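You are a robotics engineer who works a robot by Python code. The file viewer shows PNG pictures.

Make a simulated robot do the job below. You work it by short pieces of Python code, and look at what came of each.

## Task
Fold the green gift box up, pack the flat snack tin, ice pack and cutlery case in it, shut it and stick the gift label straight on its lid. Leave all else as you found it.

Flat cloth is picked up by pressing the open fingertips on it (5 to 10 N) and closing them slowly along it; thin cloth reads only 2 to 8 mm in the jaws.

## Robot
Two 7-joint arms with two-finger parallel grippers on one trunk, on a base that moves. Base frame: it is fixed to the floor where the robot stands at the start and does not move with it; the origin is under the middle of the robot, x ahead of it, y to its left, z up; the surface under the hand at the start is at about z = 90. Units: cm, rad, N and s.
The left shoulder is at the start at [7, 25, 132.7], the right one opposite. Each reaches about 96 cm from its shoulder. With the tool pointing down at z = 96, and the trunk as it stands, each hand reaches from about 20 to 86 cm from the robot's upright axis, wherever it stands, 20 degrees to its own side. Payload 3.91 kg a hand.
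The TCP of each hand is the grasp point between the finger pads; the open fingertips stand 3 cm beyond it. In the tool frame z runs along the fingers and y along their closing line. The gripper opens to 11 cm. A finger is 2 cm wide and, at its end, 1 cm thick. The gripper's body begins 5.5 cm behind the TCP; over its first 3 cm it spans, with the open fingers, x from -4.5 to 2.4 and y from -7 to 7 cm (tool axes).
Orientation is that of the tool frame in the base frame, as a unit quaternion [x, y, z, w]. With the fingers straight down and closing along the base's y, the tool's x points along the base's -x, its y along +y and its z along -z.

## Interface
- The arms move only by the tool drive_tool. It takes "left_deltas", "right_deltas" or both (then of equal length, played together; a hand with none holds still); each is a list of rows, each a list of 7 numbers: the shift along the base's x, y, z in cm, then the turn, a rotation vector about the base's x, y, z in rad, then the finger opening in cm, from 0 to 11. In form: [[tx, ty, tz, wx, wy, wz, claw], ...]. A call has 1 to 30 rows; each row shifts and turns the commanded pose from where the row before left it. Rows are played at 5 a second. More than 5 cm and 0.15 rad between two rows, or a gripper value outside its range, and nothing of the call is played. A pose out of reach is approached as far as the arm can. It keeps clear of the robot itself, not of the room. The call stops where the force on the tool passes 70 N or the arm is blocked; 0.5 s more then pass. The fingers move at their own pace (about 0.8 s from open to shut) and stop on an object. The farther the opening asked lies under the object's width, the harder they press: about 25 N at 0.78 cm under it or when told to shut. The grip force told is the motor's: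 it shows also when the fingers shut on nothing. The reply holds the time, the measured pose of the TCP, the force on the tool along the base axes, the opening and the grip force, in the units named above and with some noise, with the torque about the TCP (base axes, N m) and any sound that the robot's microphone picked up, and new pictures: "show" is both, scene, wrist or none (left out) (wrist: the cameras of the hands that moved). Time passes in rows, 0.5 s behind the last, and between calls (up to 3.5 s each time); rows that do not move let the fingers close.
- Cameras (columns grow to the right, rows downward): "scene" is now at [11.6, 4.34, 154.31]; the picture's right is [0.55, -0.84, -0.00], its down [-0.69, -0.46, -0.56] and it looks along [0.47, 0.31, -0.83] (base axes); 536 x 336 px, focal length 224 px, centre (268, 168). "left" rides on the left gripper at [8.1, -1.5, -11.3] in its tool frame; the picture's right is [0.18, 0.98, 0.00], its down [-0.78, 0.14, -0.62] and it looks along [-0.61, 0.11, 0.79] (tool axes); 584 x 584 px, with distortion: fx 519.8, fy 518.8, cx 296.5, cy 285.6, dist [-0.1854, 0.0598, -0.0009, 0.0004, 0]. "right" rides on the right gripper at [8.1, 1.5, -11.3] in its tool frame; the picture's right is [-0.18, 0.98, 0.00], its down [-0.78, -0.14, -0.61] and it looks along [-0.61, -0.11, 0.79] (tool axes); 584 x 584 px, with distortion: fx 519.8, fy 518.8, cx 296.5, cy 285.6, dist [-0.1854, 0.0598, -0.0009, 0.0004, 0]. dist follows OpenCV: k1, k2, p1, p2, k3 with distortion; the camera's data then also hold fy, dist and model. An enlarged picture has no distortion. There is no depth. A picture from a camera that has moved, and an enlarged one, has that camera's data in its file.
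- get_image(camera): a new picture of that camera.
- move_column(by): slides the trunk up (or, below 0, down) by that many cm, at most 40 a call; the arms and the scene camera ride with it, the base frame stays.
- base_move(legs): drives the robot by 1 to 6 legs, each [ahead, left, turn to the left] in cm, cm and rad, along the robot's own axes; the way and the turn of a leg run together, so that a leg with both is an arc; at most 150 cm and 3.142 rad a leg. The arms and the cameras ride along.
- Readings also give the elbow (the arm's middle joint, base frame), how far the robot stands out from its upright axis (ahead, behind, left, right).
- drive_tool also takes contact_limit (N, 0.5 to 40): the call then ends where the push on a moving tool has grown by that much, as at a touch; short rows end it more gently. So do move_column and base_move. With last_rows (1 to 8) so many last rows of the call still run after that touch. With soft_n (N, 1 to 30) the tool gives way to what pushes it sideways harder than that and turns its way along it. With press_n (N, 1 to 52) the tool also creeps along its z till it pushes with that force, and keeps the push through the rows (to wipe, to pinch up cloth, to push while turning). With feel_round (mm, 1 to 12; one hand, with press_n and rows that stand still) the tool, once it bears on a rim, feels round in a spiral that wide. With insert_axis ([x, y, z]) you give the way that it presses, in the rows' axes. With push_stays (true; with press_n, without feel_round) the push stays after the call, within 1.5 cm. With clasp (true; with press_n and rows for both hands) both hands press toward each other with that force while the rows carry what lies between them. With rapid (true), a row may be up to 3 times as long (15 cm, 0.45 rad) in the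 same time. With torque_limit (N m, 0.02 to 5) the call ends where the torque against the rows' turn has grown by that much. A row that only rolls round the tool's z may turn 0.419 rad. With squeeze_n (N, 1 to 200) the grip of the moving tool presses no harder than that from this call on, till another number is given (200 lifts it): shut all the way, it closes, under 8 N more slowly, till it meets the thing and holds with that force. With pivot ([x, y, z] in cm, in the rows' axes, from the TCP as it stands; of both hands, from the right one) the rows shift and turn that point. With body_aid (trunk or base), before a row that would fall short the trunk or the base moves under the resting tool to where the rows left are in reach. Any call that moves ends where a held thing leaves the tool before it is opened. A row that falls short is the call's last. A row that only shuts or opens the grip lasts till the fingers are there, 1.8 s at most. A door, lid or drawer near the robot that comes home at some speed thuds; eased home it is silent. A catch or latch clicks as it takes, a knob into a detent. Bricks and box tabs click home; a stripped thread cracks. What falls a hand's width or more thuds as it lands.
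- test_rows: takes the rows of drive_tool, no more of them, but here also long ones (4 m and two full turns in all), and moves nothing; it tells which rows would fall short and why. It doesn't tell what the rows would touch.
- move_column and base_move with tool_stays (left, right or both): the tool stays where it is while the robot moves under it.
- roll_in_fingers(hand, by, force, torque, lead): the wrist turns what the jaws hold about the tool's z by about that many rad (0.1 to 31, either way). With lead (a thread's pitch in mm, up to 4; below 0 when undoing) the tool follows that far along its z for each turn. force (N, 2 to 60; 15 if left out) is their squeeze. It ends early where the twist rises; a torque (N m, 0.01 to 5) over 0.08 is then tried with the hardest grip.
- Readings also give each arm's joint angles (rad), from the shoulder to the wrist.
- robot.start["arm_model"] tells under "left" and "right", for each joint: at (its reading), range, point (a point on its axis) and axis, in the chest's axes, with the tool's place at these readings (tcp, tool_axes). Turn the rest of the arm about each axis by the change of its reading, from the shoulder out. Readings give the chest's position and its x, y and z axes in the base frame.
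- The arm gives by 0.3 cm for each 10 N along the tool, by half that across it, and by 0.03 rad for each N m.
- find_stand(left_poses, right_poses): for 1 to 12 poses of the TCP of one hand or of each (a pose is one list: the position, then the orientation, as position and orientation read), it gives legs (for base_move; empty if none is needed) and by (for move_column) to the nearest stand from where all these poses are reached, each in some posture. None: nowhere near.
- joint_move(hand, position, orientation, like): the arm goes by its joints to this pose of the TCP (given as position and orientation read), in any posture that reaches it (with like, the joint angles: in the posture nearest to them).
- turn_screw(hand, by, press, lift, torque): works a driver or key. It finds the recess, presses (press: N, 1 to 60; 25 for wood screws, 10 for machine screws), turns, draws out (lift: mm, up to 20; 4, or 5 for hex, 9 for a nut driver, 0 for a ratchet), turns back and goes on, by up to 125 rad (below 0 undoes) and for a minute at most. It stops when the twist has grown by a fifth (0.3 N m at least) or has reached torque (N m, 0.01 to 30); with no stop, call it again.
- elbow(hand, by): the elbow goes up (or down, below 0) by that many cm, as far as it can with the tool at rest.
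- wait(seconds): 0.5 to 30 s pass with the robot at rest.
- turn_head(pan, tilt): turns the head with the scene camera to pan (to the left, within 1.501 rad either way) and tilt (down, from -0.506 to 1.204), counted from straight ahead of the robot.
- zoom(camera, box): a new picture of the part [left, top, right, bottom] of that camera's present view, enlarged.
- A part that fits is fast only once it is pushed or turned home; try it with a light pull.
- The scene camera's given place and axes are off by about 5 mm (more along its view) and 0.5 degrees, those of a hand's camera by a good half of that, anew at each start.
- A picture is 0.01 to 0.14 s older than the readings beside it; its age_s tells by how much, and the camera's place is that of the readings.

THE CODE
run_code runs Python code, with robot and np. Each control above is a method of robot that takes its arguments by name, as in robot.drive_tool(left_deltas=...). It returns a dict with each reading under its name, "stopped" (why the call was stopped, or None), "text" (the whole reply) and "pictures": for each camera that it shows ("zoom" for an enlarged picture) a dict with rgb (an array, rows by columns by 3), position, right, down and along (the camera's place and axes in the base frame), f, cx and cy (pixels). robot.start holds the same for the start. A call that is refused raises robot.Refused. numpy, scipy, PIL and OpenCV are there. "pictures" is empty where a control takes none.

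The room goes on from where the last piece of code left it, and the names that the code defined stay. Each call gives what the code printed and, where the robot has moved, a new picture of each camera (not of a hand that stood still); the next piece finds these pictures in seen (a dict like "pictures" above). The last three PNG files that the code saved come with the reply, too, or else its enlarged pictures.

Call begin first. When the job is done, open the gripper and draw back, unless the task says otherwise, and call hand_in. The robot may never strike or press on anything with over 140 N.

Request:
begin()

```text
The code runs in /workdir/runs/start0.
time: 0.0
left_position: [39.77, 56.78, 111.53]
left_orientation: [0.0, 1.0, -0.001, 0.0]
left_wrist_force: [0.3, 0.2, 0.4]
left_wrist_torque: [0.02, -0.02, 0.0]
left_grip_width: 10.98
left_grasp_force: 0.1
left_joint angles: [-0.265, 1.178, 0.522, 1.993, 1.302, -1.925, 0.22]
left_elbow: [4.9, 62.32, 118.32]
right_position: [57.81, 1.59, 111.63]
right_orientation: [-0.001, 1.0, -0.001, 0.0]
right_wrist_force: [-0.3, -0.4, -0.5]
right_wrist_torque: [0.02, 0.0, -0.02]
right_grip_width: 10.99
right_grasp_force: 0.0
right_joint angles: [1.103, 0.148, -1.004, 1.587, 1.061, -2.014, 1.183]
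right_elbow: [43.1, -29.37, 115.58]
trunk travel left (down, up): [-76.2, 17.8]
robot x, y, heading: [-0.1, -0.27, -0.001]
stands out: [63.0, 29.0, 70.0, 36.7]
chest position: [0.49, 0.15, 132.63]
chest axes: [[1.0, 0.0, -0.0031], [0.0, 1.0, -0.002], [0.0031, 0.002, 1.0]]
head pan, tilt: [0.583, 0.974]
at 0 s; pictures: scene, right, left
```

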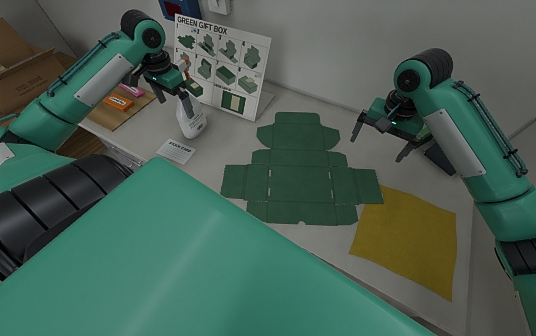

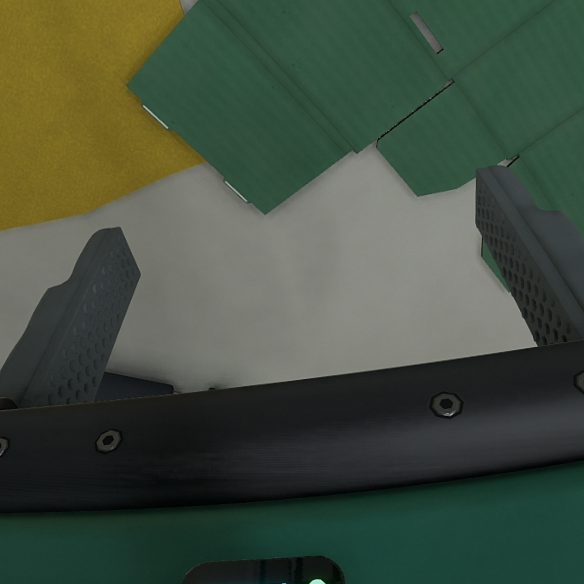

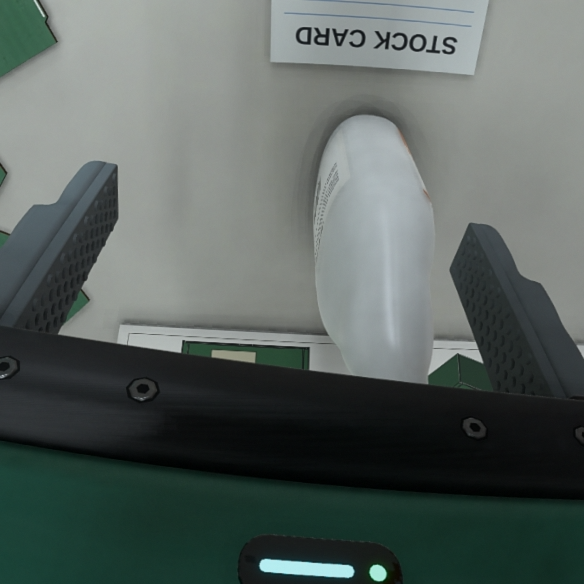

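```python
r=robot.zoom(camera='scene',box=[165,5,285,125])
from PIL import Image
Image.fromarray(r['pictures']['zoom']['rgb']).save('a.png')
r=robot.zoom(camera='scene',box=[210,95,400,240])
Image.fromarray(r['pictures']['zoom']['rgb']).save('b.png')
r=robot.zoom(camera='scene',box=[60,40,220,180])
Image.fromarray(r['pictures']['zoom']['rgb']).save('c.png')
print(r['text']); print(robot.start['arm_model']); print({k:v for k,v in r['pictures']['zoom'].items() if k!='rgb'})
```

```text
2.40 times; it has an f, cx and cy of its own
{'left': {'at': [-0.26599, 1.17862, 0.52133, 1.99264, 1.30149, -1.92457, 0.21974], 'range': [[-1.15192, 2.96706], [-0.40143, 2.56563], [-2.56563, 2.56563], [0.03491, 2.51327], [-2.86234, 2.86234], [-2.00713, 2.00713], [-3.00197, 3.00197]], 'point': [[6.58, 17.18, 0.09], [6.58, 24.74, 0.1], [5.39, 35.84, -4.3], [4.53, 62.11, -14.15], [15.95, 61.52, -10.49], [38.94, 56.36, -1.66], [38.96, 56.37, -7.16]], 'axis': [[0.0, -1.0, -0.002], [0.9657, 0.0005, -0.2598], [0.0993, -0.9248, 0.3672], [0.2728, -0.3296, -0.9038], [-0.9137, 0.2053, -0.3506], [-0.2178, -0.976, -0.0041], [-0.0052, -0.003, 1.0]], 'slides': [False, False, False, False, False, False, False], 'tcp': [39.03, 56.42, -20.66], 'tool_axes': [[-1.0, -0.0002, -0.0052], [-0.0002, 1.0, 0.003], [0.0052, 0.003, -1.0]]}, 'right': {'at': [1.1027, 0.14888, -1.00426, 1.5872, 1.06029, -2.01341, 1.18403], 'range': [[-1.15192, 2.96706], [-0.40143, 2.56563], [-2.56563, 2.56563], [0.03491, 2.51327], [-2.86234, 2.86234], [-2.00713, 2.00713], [-3.00197, 3.00197]], 'point': [[6.58, -17.7, 0.02], [6.58, -25.26, 0.0], [17.19, -27.03, -5.32], [42.65, -29.49, -16.9], [48.43, -19.86, -12.65], [56.93, 1.17, -1.77], [56.97, 1.18, -7.27]], 'axis': [[0.0, -1.0, -0.002], [-0.4484, 0.0017, -0.8938], [0.8839, -0.1475, -0.4438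], [0.3072, -0.5324, 0.7888], [0.3381, 0.8359, 0.4325], [0.9263, -0.3769, 0.0043], [0.0057, 0.0026, -1.0]], 'slides': [False, False, False, False, False, False, False], 'tcp': [57.04, 1.22, -20.77], 'tool_axes': [[-1.0, -0.0003, -0.0057], [-0.0003, 1.0, 0.0026], [0.0057, 0.0026, -1.0]]}}
{'position': array([ 11.6 ,   4.34, 154.31]), 'right': array([ 5.501e-01, -8.351e-01, -1.000e-04]), 'down': array([-0.6922, -0.4559, -0.5595]), 'along': array([ 0.4672,  0.3078, -0.8288]), 'f': 536.3, 'cx': 575.2, 'cy': 307.2, 'age_s': 0.023}
at 0 s; pictures: a.png, b.png, c.png
```

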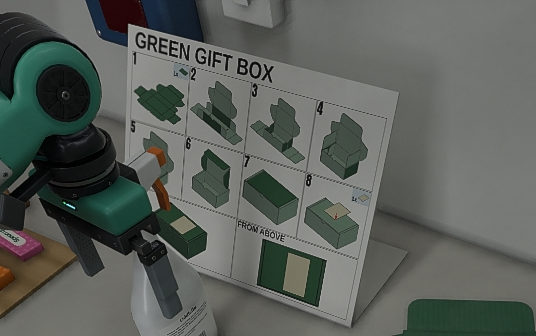

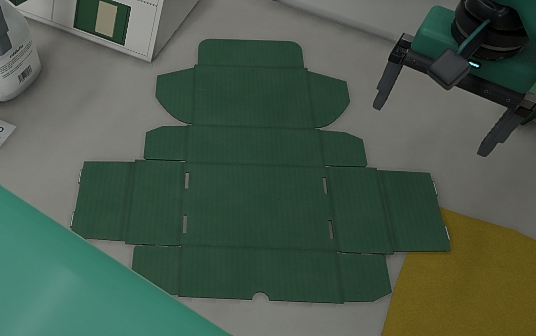

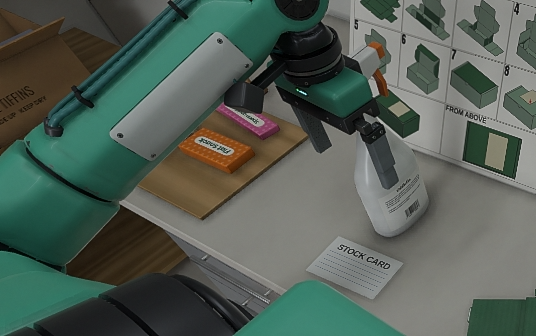

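```python
import cv2
from scipy.spatial.transform import Rotation as Rot
def save(p,name,scale=1):
    im=Image.fromarray(p['rgb'] if isinstance(p,dict) else p)
    if scale!=1: im=im.resize((int(im.width*scale),int(im.height*scale)),Image.LANCZOS)
    im.save(name)
def Z(cam,box,name=None,scale=1):
    r=robot.zoom(camera=cam,box=box); p=r['pictures']['zoom']
    if name: save(p,name,scale)
    return p
Z('scene',[170,20,225,60],'a.png',2)
Z('scene',[215,30,270,70],'b.png',2)
Z('scene',[190,55,265,120],'c.png',2)
print(robot.start.keys())
print({k:v for k,v in robot.start['pictures']['left'].items() if k!='rgb'})
```

```text
dict_keys(['stopped', 'text', 'time', 'left_position', 'left_orientation', 'left_wrist_force', 'left_wrist_torque', 'left_grip_width', 'left_grasp_force', 'left_joint angles', 'left_elbow', 'right_position', 'right_orientation', 'right_wrist_force', 'right_wrist_torque', 'right_grip_width', 'right_grasp_force', 'right_joint angles', 'right_elbow', 'trunk travel left (down, up)', 'robot x, y, heading', 'stands out', 'chest position', 'chest axes', 'head pan, tilt', 'pictures', 'arm_model'])
{'position': array([ 31.61,  55.36, 122.95]), 'right': array([-1.770e-01,  9.843e-01, -3.000e-04]), 'down': array([0.7761, 0.1397, 0.6149]), 'along': array([ 0.6052,  0.1087, -0.7886]), 'f': 519.8, 'cx': 296.5, 'cy': 285.6, 'fy': 518.8, 'dist': array([-0.1854,  0.0598, -0.0009,  0.0004,  0.    ]), 'model': 'radial', 'age_s': 0.015}
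at 0 s; pictures: a.png, b.png, c.png
```

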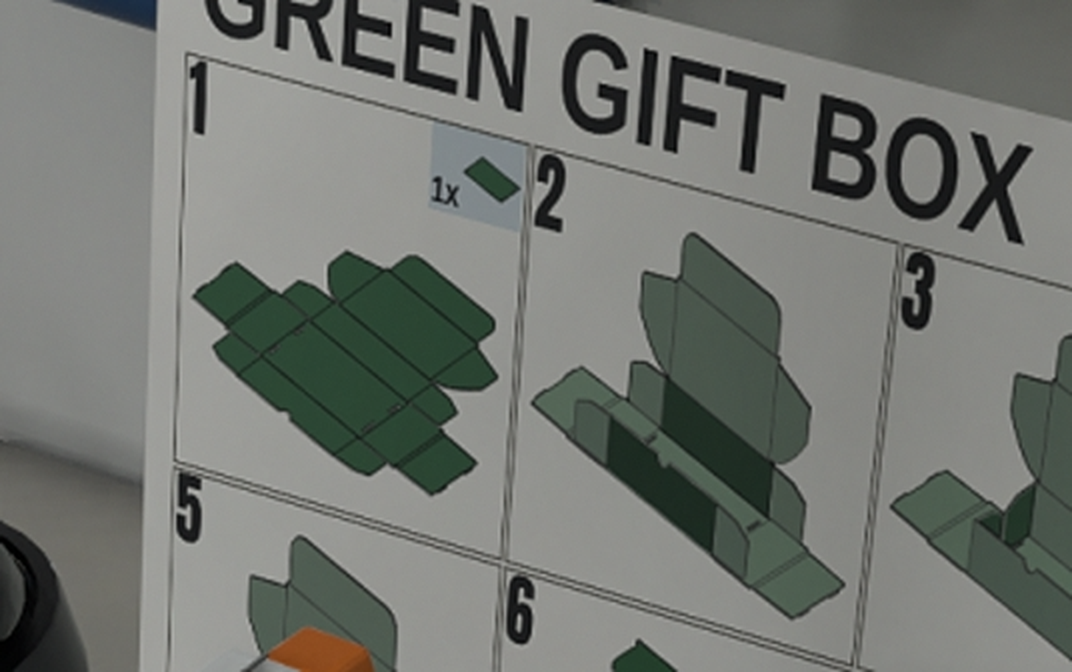

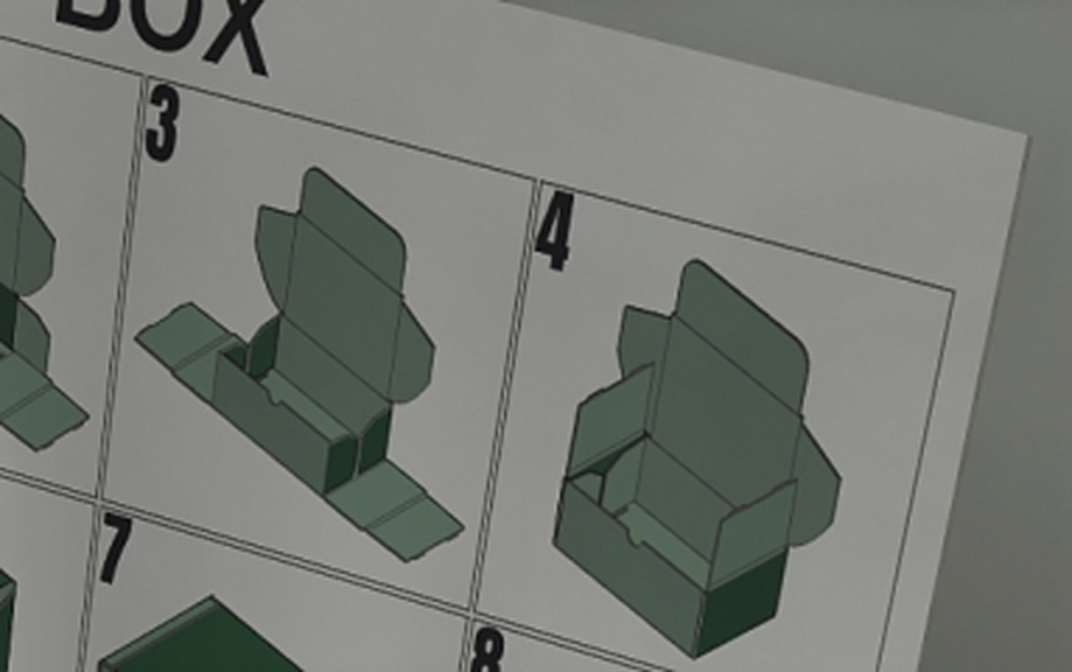

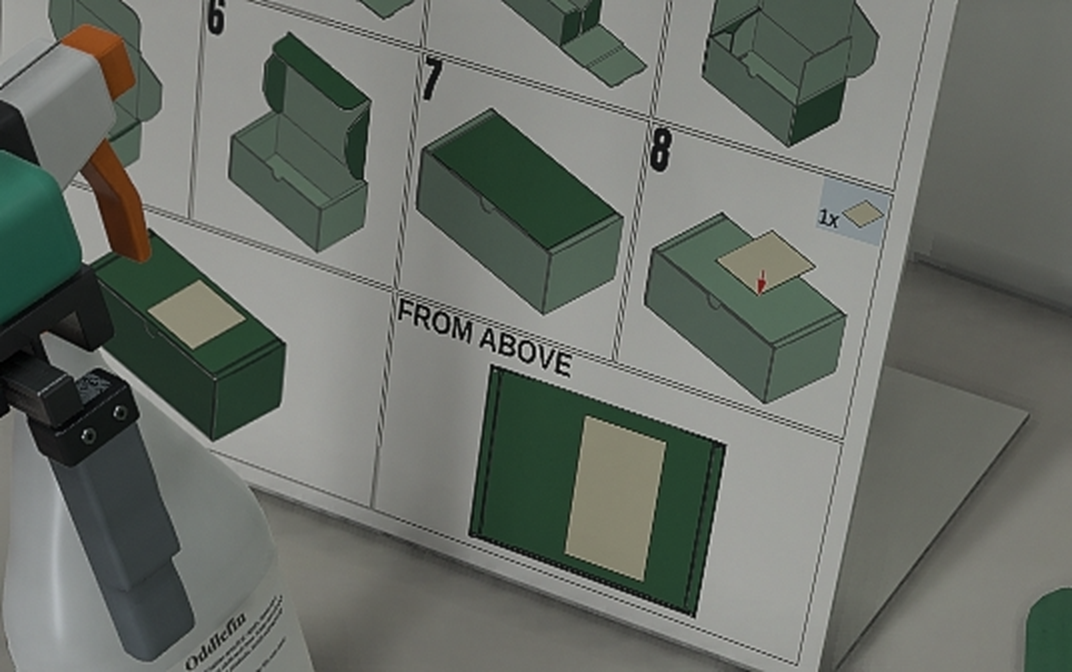

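```python
r=robot.turn_head(pan=1.25,tilt=0.8); save(r['pictures']['scene'],'a.png',2); sc1=r['pictures']['scene']
r=robot.turn_head(pan=-0.2,tilt=0.8); save(r['pictures']['scene'],'b.png',2); sc2=r['pictures']['scene']
r=robot.turn_head(pan=0.58,tilt=0.5); save(r['pictures']['scene'],'c.png',2); sc3=r['pictures']['scene']
print(r['text'])
```

```text
time: 4.9
left_position: [39.74, 56.78, 111.49]
left_orientation: [0.0, 1.0, -0.001, 0.0]
left_wrist_force: [0.8, -0.2, -1.1]
left_wrist_torque: [-0.01, 0.01, 0.0]
left_grip_width: 10.98
left_grasp_force: 0.0
left_joint angles: [-0.267, 1.178, 0.522, 1.993, 1.302, -1.925, 0.22]
left_elbow: [4.9, 62.32, 118.32]
right_position: [57.83, 1.58, 111.64]
right_orientation: [-0.001, 1.0, -0.001, -0.001]
right_wrist_force: [-0.6, -0.9, -0.5]
right_wrist_torque: [0.02, 0.02, 0.0]
right_grip_width: 10.99
right_grasp_force: 0.2
right_joint angles: [1.103, 0.148, -1.004, 1.587, 1.061, -2.014, 1.183]
right_elbow: [42.91, -29.4, 115.61]
trunk travel left (down, up): [-76.2, 17.8]
robot x, y, heading: [-0.1, -0.27, -0.001]
stands out: [63.0, 29.0, 70.0, 36.6]
chest position: [0.49, 0.15, 132.63]
chest axes: [[1.0, 0.0, -0.0032], [0.0, 1.0, -0.002], [0.0032, 0.002, 1.0]]
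head pan, tilt: [0.579, 0.497]
at 5 s; pictures: scene, a.png, b.png, c.png
```

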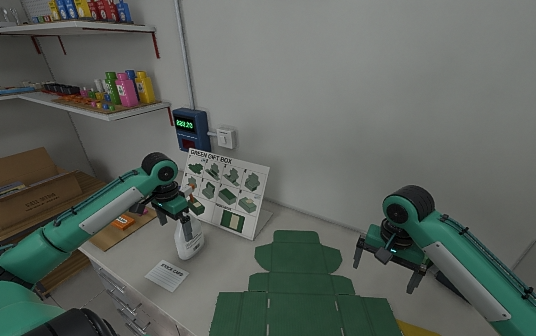

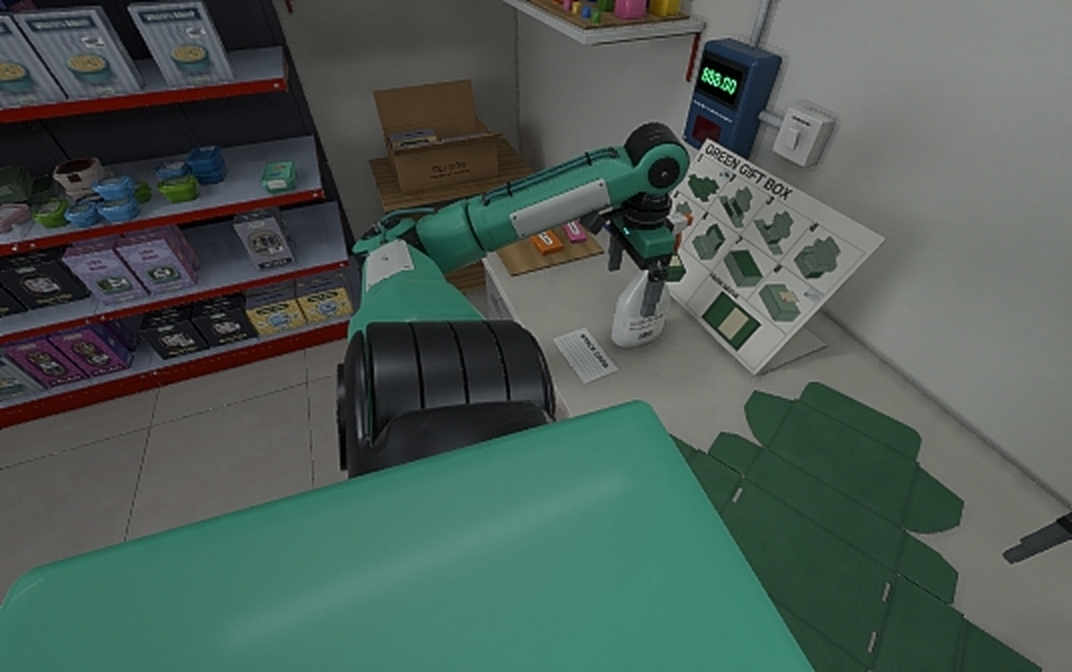

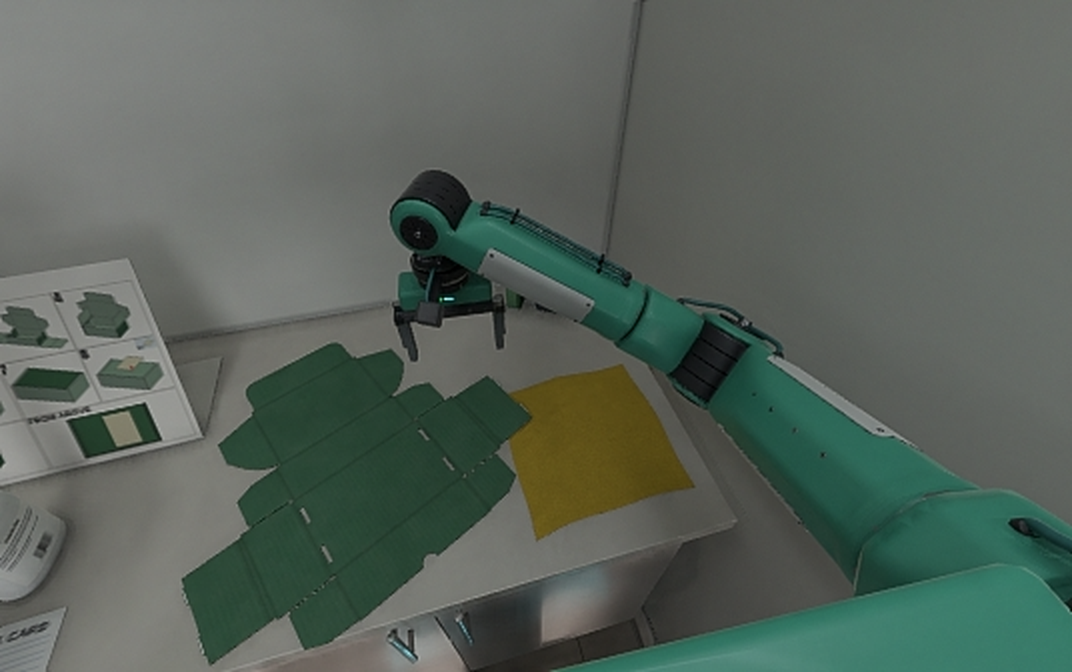

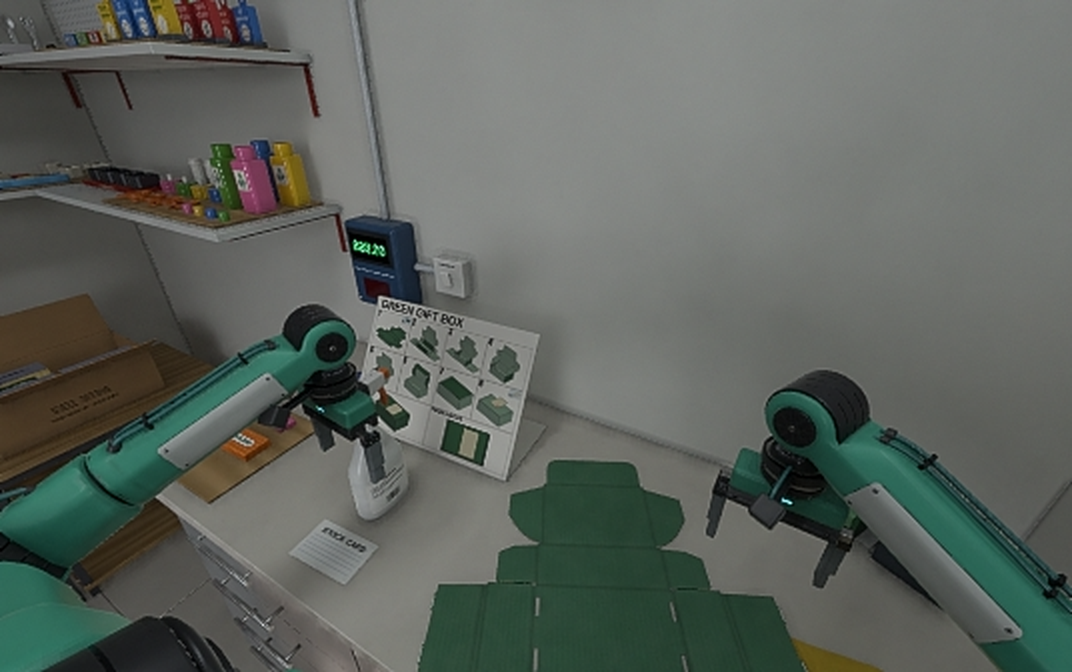

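```python
def proj(p,P):
    P=np.atleast_2d(np.asarray(P,float)); d=P-p['position']
    x=d@p['right']; y=d@p['down']; z=d@p['along']
    u=x/z; v=y/z
    if p.get('dist') is not None and 'dist' in p:
        k1,k2,p1,p2,k3=p['dist']; r2=u*u+v*v
        f=1+k1*r2+k2*r2*r2+k3*r2**3
        u,v=u*f+2*p1*u*v+p2*(r2+2*u*u), v*f+p1*(r2+2*v*v)+2*p2*u*v
        bad=(r2>1.2)
        u=np.where(bad,1e3,u)
    u=np.where(z<=0,1e3,u)
    return np.stack([p['cx']+p['f']*u,p['cy']+p.get('fy',p['f'])*v],-1)
def ray(p,u,v):
    x=(u-p['cx'])/p['f']; y=(v-p['cy'])/p.get('fy',p['f'])
    if 'dist' in p:
        x,y=cv2.undistortPoints(np.array([[[x,y]]],float),np.eye(3),np.array(p['dist']))[0,0]
    d=p['along']+x*p['right']+y*p['down']
    return d/np.linalg.norm(d)
def onz(p,u,v,z=90):
    d=ray(p,u,v); return p['position']+d*(z-p['position'][2])/d[2]
def tri(obs):
    A=np.zeros((3,3)); b=np.zeros(3)
    for p,u,v in obs:
        d=ray(p,u,v); M=np.eye(3)-np.outer(d,d); A+=M; b+=M@p['position']
    X=np.linalg.solve(A,b)
    res=[float(np.linalg.norm(np.cross(X-p['position'],ray(p,u,v)))) for p,u,v in obs]
    return X,np.round(res,2)
def ortho(p,xr,yr,z=90,s=10,grid=10):
    # picture up = +x, right = -y
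    xs=np.arange(xr[1],xr[0],-1/s); ys=np.arange(yr[1],yr[0],-1/s)
    X,Y=np.meshgrid(xs,ys,indexing='ij')
    uv=proj(p,np.stack([X.ravel(),Y.ravel(),np.full(X.size,z)],1)).reshape(X.shape+(2,)).astype(np.float32)
    im=cv2.remap(np.ascontiguousarray(p['rgb']),uv[...,0],uv[...,1],cv2.INTER_CUBIC)
    if grid:
        for x in np.arange(np.ceil(xr[0]/grid)*grid,xr[1],grid):
            rr=int((xr[1]-x)*s); cv2.line(im,(0,rr),(im.shape[1],rr),(255,255,0),1); cv2.putText(im,'%g'%x,(2,rr-2),0,0.4,(255,0,0),1)
        for y in np.arange(np.ceil(yr[0]/grid)*grid,yr[1],grid):
            c=int((yr[1]-y)*s); cv2.line(im,(c,0),(c,im.shape[0]),(255,255,0),1); cv2.putText(im,'%g'%y,(c+2,12),0,0.4,(255,0,0),1)
    return im
s0=robot.start['pictures']['scene']
save(ortho(s0,(15,100),(-40,130),s=7),'a.png')
save(ortho(sc2,(15,100),(-60,110),s=7),'b.png')
save(ortho(sc1,(15,100),(-20,150),s=7),'c.png')
```

```text
at 5 s; pictures: a.png, b.png, c.png
```

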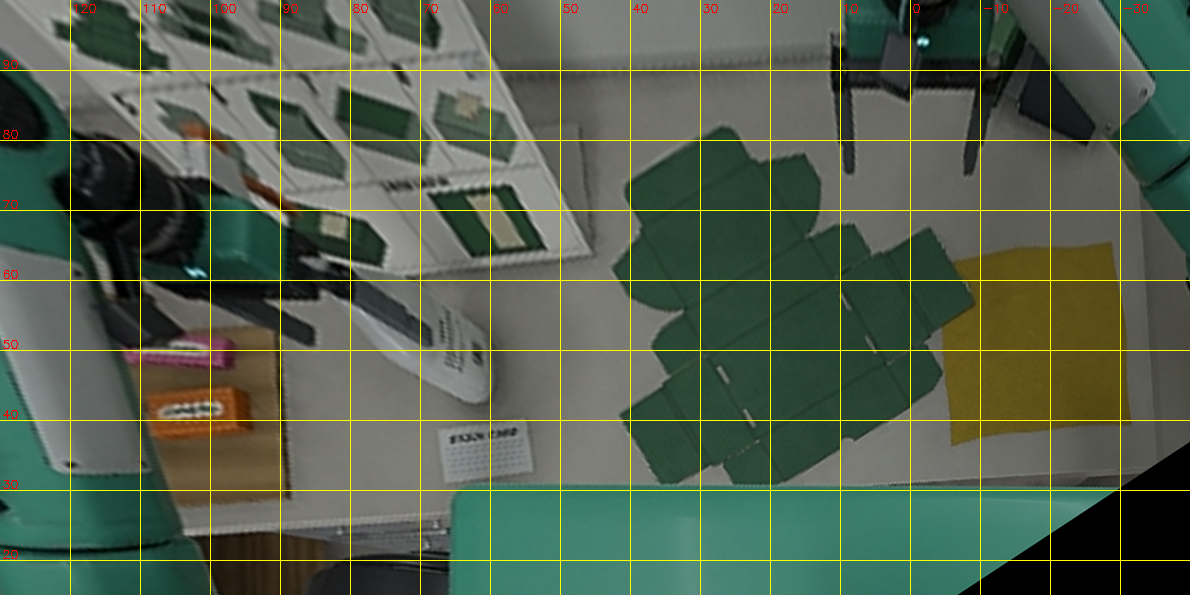

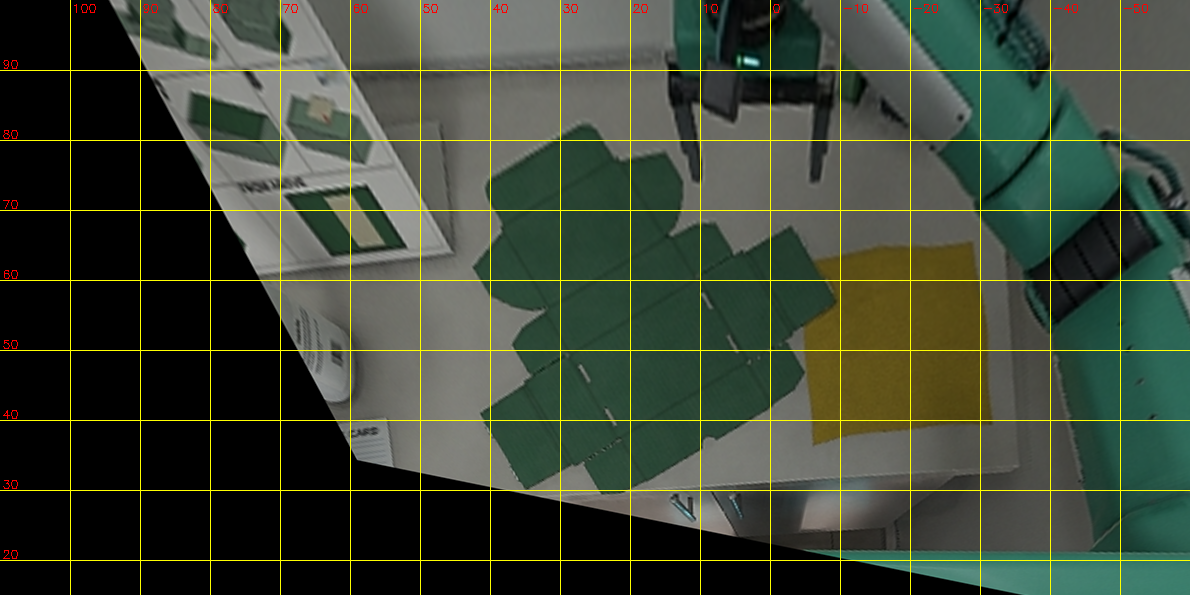

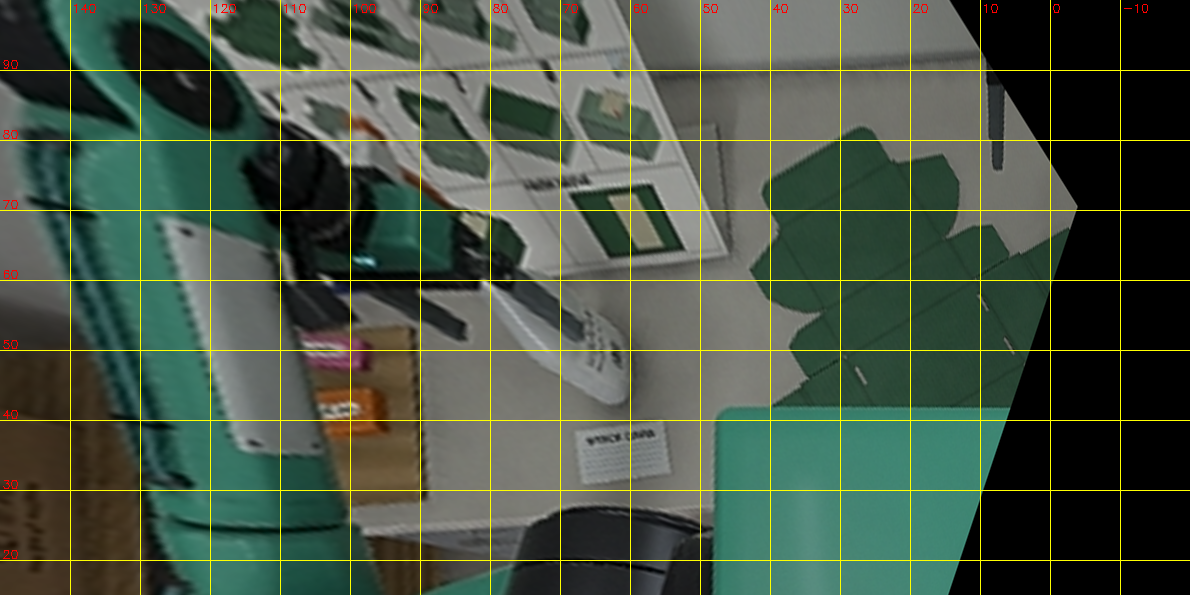

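```python
S={}
def upd(r):
    for k,v in r.items():
        if k not in('pictures','text'): S[k]=v
    return r
upd(r)
def pos(h): return np.array(S[h+'_position'],float)
def rot(h): return Rot.from_quat(S[h+'_orientation'])
GR={'left':11.,'right':11.}
def brief(r,hs=('left','right')):
    s='t=%.1f stop=%s'%(r['time'],r['stopped'])
    for h in hs:
        R=Rot.from_quat(r[h+'_orientation']).as_matrix()
        s+='\n %s p=%s z=%s y=%s F=%s T=%s w=%.2f g=%.1f'%(h,np.round(r[h+'_position'],2),np.round(R[:,2],2),np.round(R[:,1],2),r[h+'_wrist_force'],r[h+'_wrist_torque'],r[h+'_grip_width'],r[h+'_grasp_force'])
    for l in r['text'].split('\n'):
        k=l.split(':')[0]
        if not(k.startswith('left_') or k.startswith('right_') or k in('time','trunk travel left (down, up)','robot x, y, heading','stands out','chest position','chest axes','head pan, tilt')): s+='\n  | '+l
    print(s)
def mkrows(p0,R0,wps,step=3.0,astep=0.12,g0=11):
    rows=[]
    for p,R,g in wps:
        p=np.asarray(p,float); dp=p-p0; w=(R*R0.inv()).as_rotvec()
        n=max(1,int(np.ceil(max(np.linalg.norm(dp)/step,np.linalg.norm(w)/astep)-1e-9)))
        for i in range(n): rows.append(list(dp/n)+list(w/n)+[float(g)])
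        p0,R0=p,R
    return rows
def drive(h,rows,quiet=False,**kw):
    r=None
    for i in range(0,len(rows),30):
        r=upd(robot.drive_tool(**{h+'_deltas':[list(map(float,x)) for x in rows[i:i+30]]},**kw))
        GR[h]=rows[min(i+29,len(rows)-1)][6]
        if r['stopped']: break
    if not quiet: brief(r,(h,))
    return r
def go(h,p=None,R=None,g=None,step=3.0,astep=0.12,**kw):
    p=pos(h) if p is None else p; R=rot(h) if R is None else R; g=GR[h] if g is None else g
    return drive(h,mkrows(pos(h),rot(h),[(p,R,g)],step,astep),**kw)
def rel(h,d,g=None,step=3.0,**kw):
    g=GR[h] if g is None else g
    return drive(h,mkrows(np.zeros(3),Rot.identity(),[(d,Rot.identity(),g)],step),**kw)
DOWN=Rot.from_quat([0,1,0,0])
def yawR(deg): return Rot.from_euler('z',deg,degrees=True)*DOWN
def img(cam):
    return robot.get_image(camera=cam)['pictures'][cam]
rel('left',[-4,-3,3]); rel('left',[0,0,15]); rel('right',[-5,-8,15])
r=upd(robot.turn_head(pan=1.1,tilt=0.75)); save(r['pictures']['scene'],'a.png',2); sc1=r['pictures']['scene']
r=upd(robot.turn_head(pan=0.0,tilt=0.8)); save(r['pictures']['scene'],'b.png',2); sc2=r['pictures']['scene']
```

```text
t=6.4 stop=None
 left p=[ 35.4   53.65 114.9 ] z=[ 0. -0. -1.] y=[ 0.  1. -0.] F=[-0.4, -1.0, -0.4] T=[-0.04, -0.01, 0.02] w=10.98 g=0.1
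  | left joints allow a turn about the tool's z of: [3.316, -2.618]
t=8.0 stop=None
 left p=[ 35.39  53.72 128.59] z=[ 0.01 -0.01 -1.  ] y=[ 0.    1.   -0.01] F=[0.5, 0.1, -1.1] T=[-0.02, -0.03, -0.01] w=10.98 g=0.1
  | left hand out of reach, approached as far as the arm can: row 5 (row 5: joint 1, 6 at its end (1 is at the shoulder); short by 1.3 cm and 0.017 rad)
  | left joints allow a turn about the tool's z of: [3.316, -2.618]
t=8.9 stop=stopped in row 3 (right hand): the arm was blocked; the commanded pose is now the measured one
 right p=[ 56.88   0.69 113.71] z=[-0. -0. -1.] y=[-0.  1. -0.] F=[0.6, -0.4, 0.7] T=[0.02, -0.01, -0.04] w=10.99 g=0.1
  | right joints allow a turn about the tool's z of: [1.745, -4.189]
  | the right forearm leant on something, up to 35 N
  | stops so far: 1
  | stopped in row 3 (right hand): the arm was blocked; the commanded pose is now the measured one
at 12 s; pictures: scene, right, left, a.png, b.png
```

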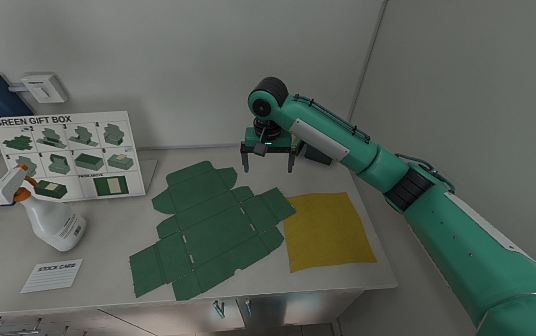

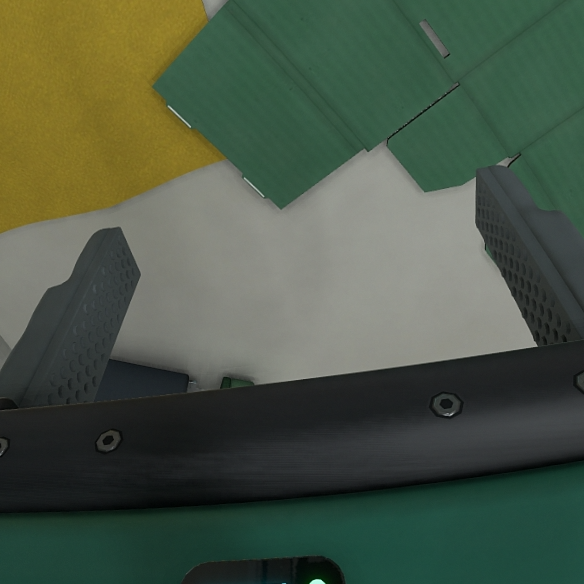

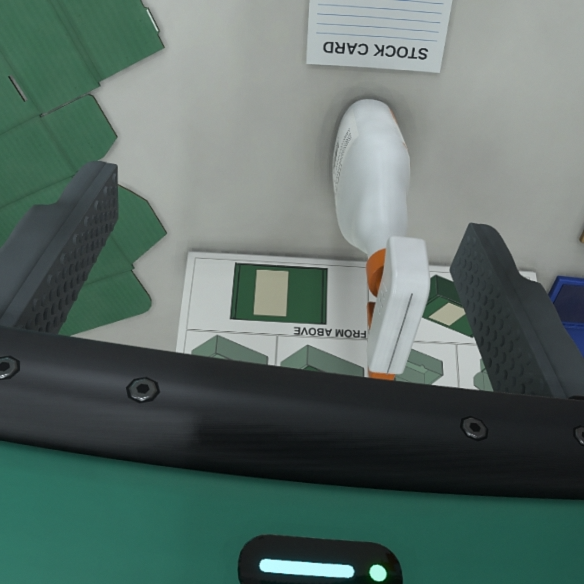

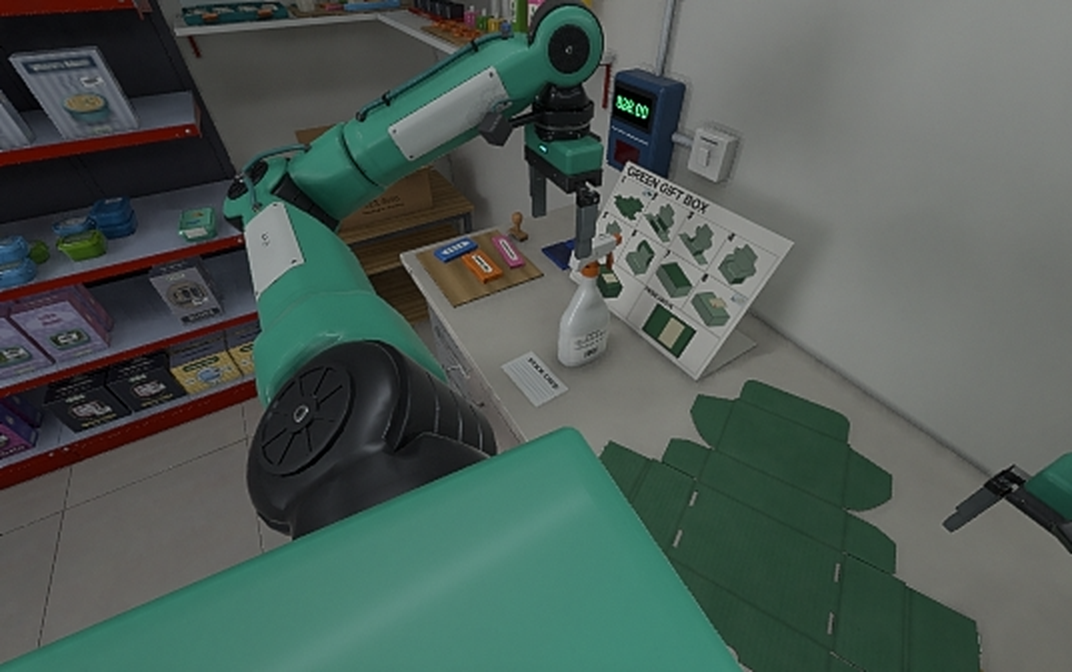

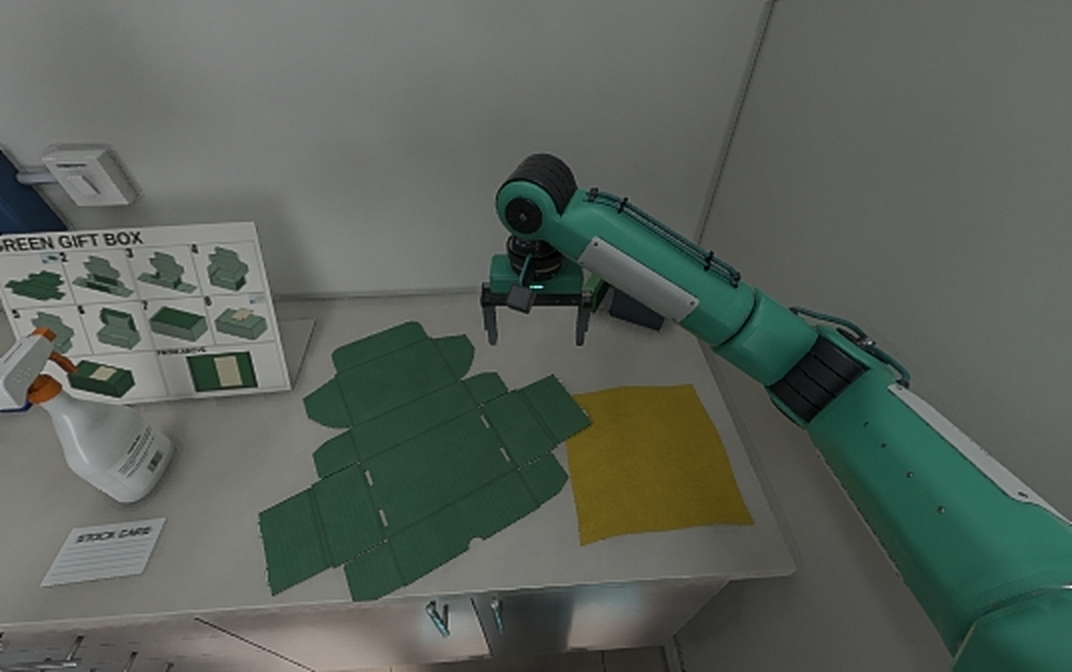

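```python
r=upd(robot.base_move(legs=[[-6,8,0],[0,14,0.064]])); print(r['text'])
sc=r['pictures']['scene']; save(sc,'a.png',2)
```

```text
time: 14.8
left_position: [25.33, 78.95, 128.86]
left_orientation: [-0.032, 0.999, -0.003, 0.004]
left_wrist_force: [0.2, -0.4, 0.2]
left_wrist_torque: [0.0, 0.01, 0.01]
left_grip_width: 10.98
left_grasp_force: 0.1
left_joint angles: [-1.084, 1.426, 1.574, 2.077, 1.756, -2.014, 0.405]
left_elbow: [-7.14, 87.69, 131.24]
right_position: [50.2, 27.17, 113.68]
right_orientation: [-0.033, 0.999, 0.0, -0.001]
right_wrist_force: [0.3, 0.7, 0.6]
right_wrist_torque: [-0.02, 0.06, 0.03]
right_grip_width: 10.99
right_grasp_force: 0.1
right_joint angles: [1.162, 0.197, -1.049, 1.635, 1.159, -1.995, 1.239]
right_elbow: [39.15, -5.5, 118.05]
trunk travel left (down, up): [-76.6, 17.4]
robot x, y, heading: [-6.67, 23.06, 0.066]
stands out: [61.9, 29.0, 71.8, 38.4]
chest position: [-6.13, 23.2, 132.96]
chest axes: [[0.9979, 0.0646, -0.0029], [-0.0646, 0.9979, -0.002], [0.0028, 0.0021, 1.0]]
head pan, tilt: [0.0, 0.799]
stops so far: 1
at 15 s; pictures: scene, right, left, a.png
```

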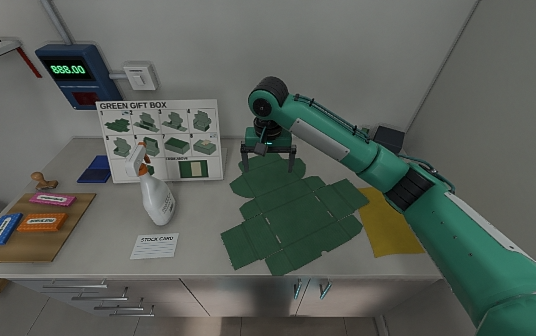

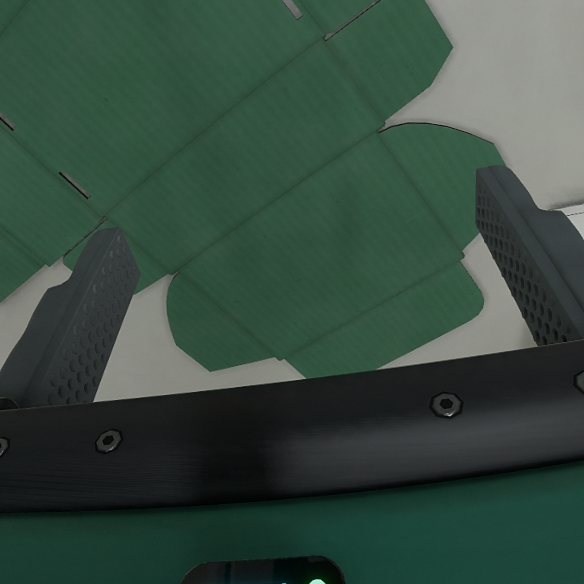

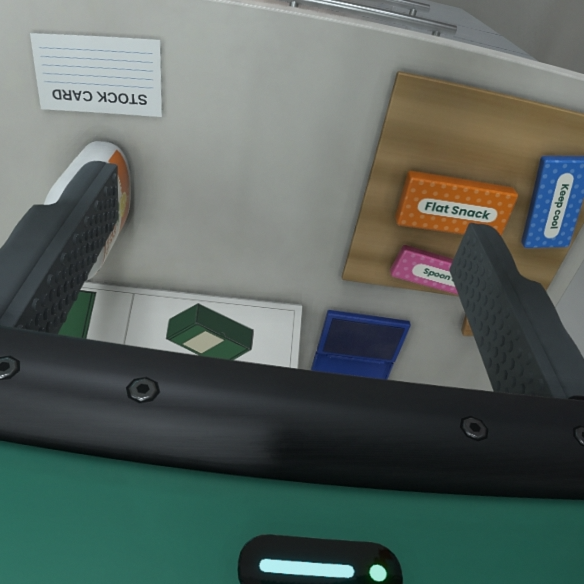

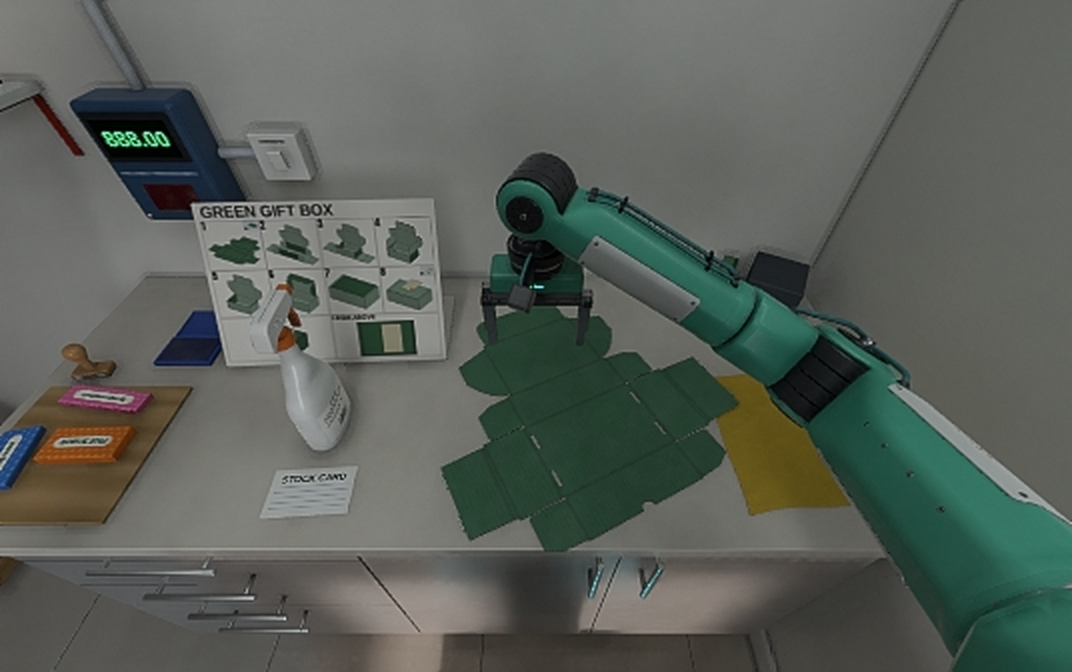

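```python
go('right',[36,12,118],yawR(3.7))
r=upd(robot.turn_head(pan=-0.2,tilt=0.7)); sc=r['pictures']['scene']; save(sc,'a.png',2)
uv=proj(sc,[82,-12,95])[0]; print(uv, S['right_elbow'])
Z('scene',[uv[0]-45,uv[1]-30,uv[0]+45,uv[1]+30],'b.png',2)
```

```text
t=17.4 stop=None
 right p=[ 35.83  11.7  118.25] z=[-0. -0. -1.] y=[-0.07  1.    0.  ] F=[-0.3, 0.0, -0.1] T=[0.0, 0.04, -0.01] w=10.99 g=0.1
  | right joints allow a turn about the tool's z of: [1.396, -4.538]
  | stops so far: 1
[320.45538399 160.63446429] [34.54, -24.96, 129.97]
at 19 s; pictures: scene, right, a.png, b.png
```

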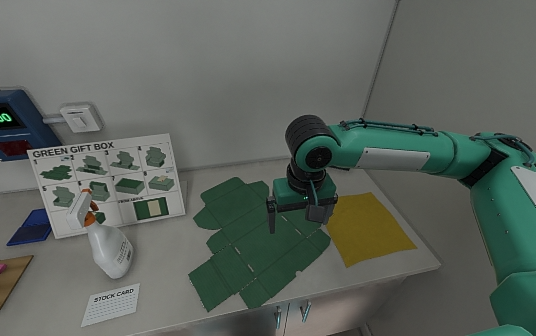

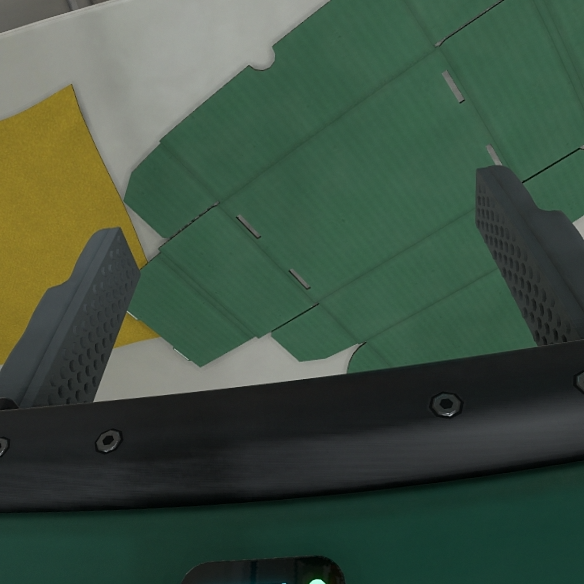

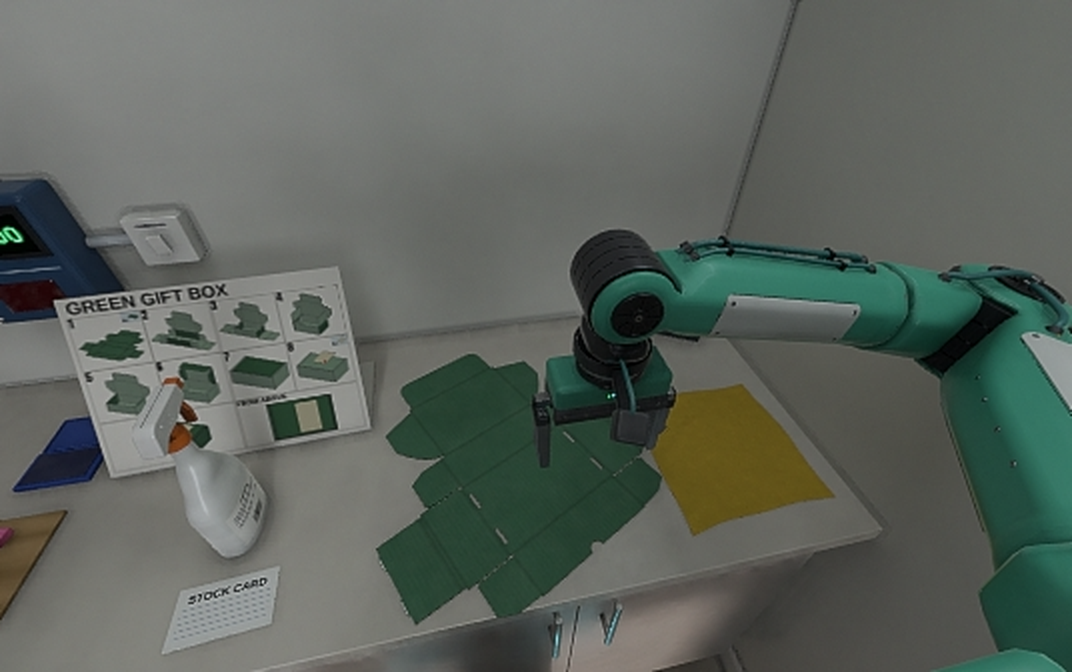

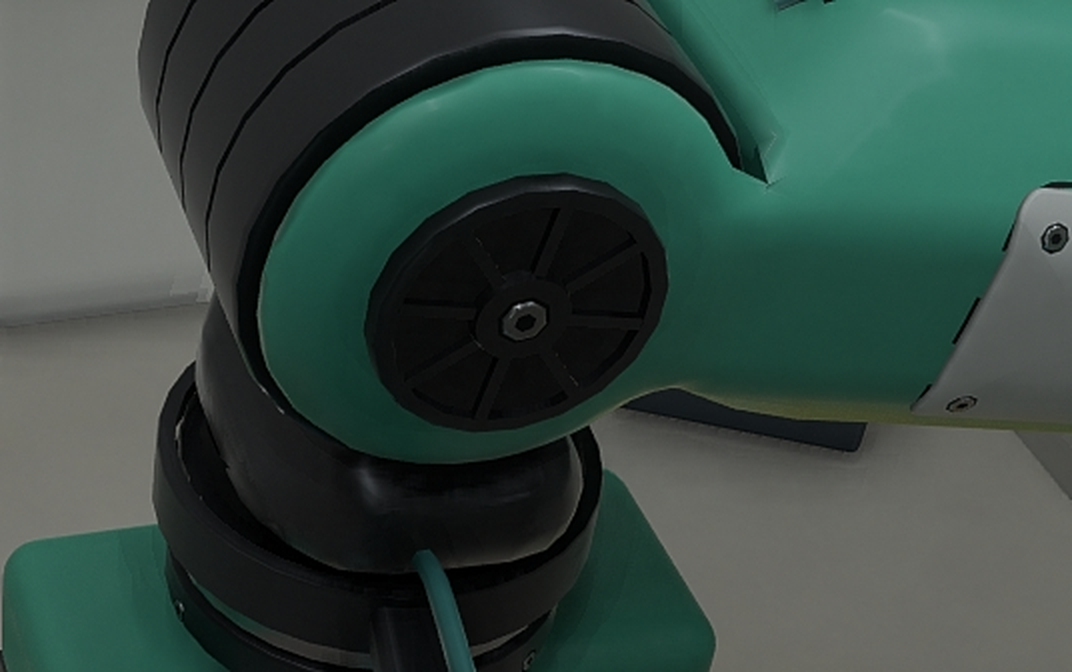

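```python
def YP(yaw,pitch=0,roll=0):
    # pitch>0: fingers lean to point ahead (along yaw); roll>0: fingers point to the left
    return Rot.from_euler('z',yaw,degrees=True)*Rot.from_euler('y',-pitch,degrees=True)*Rot.from_euler('x',roll,degrees=True)*DOWN
go('right',[50,14,114],YP(-10,15)); print(S['right_elbow'])
go('right',[60,10,112],YP(-35,30)); print(S['right_elbow'])
```

```text
t=20.6 stop=None
 right p=[ 50.07  14.43 113.71] z=[ 0.26 -0.04 -0.97] y=[0.17 0.98 0.  ] F=[-0.2, -0.3, -0.8] T=[0.02, -0.03, 0.03] w=10.99 g=0.0
  | right joints allow a turn about the tool's z of: [1.571, -4.538]
  | stops so far: 1
[37.03, -21.04, 128.92]
t=22.2 stop=None
 right p=[ 60.17  10.12 112.22] z=[ 0.41 -0.29 -0.86] y=[ 0.58  0.82 -0.01] F=[0.6, -0.2, -0.4] T=[0.0, 0.01, 0.02] w=10.99 g=0.1
  | right joints allow a turn about the tool's z of: [1.571, -5.061]
  | stops so far: 1
[38.13, -19.12, 128.81]
at 22 s; pictures: scene, right
```

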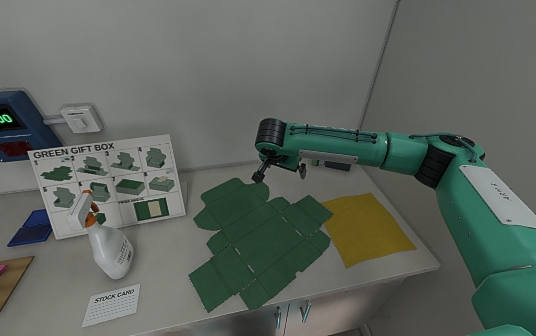

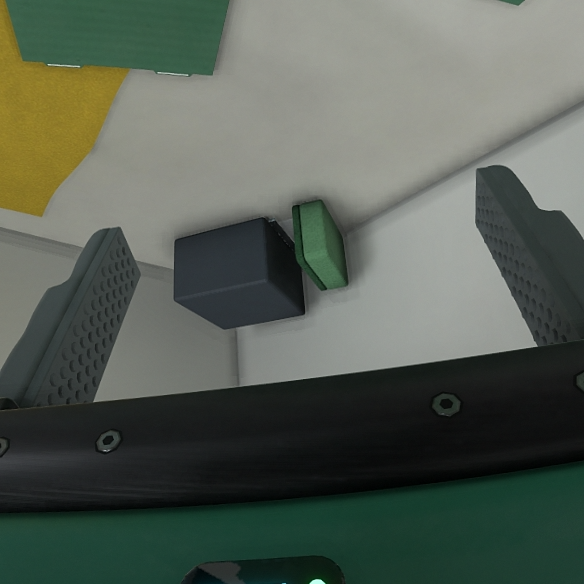

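```python
pr1=seen['right']
p=Z('right',[160,170,380,350],'a.png',1.5)
p=Z('right',[240,190,330,280],'b.png',1.5)
```

```text
at 22 s; pictures: a.png, b.png
```

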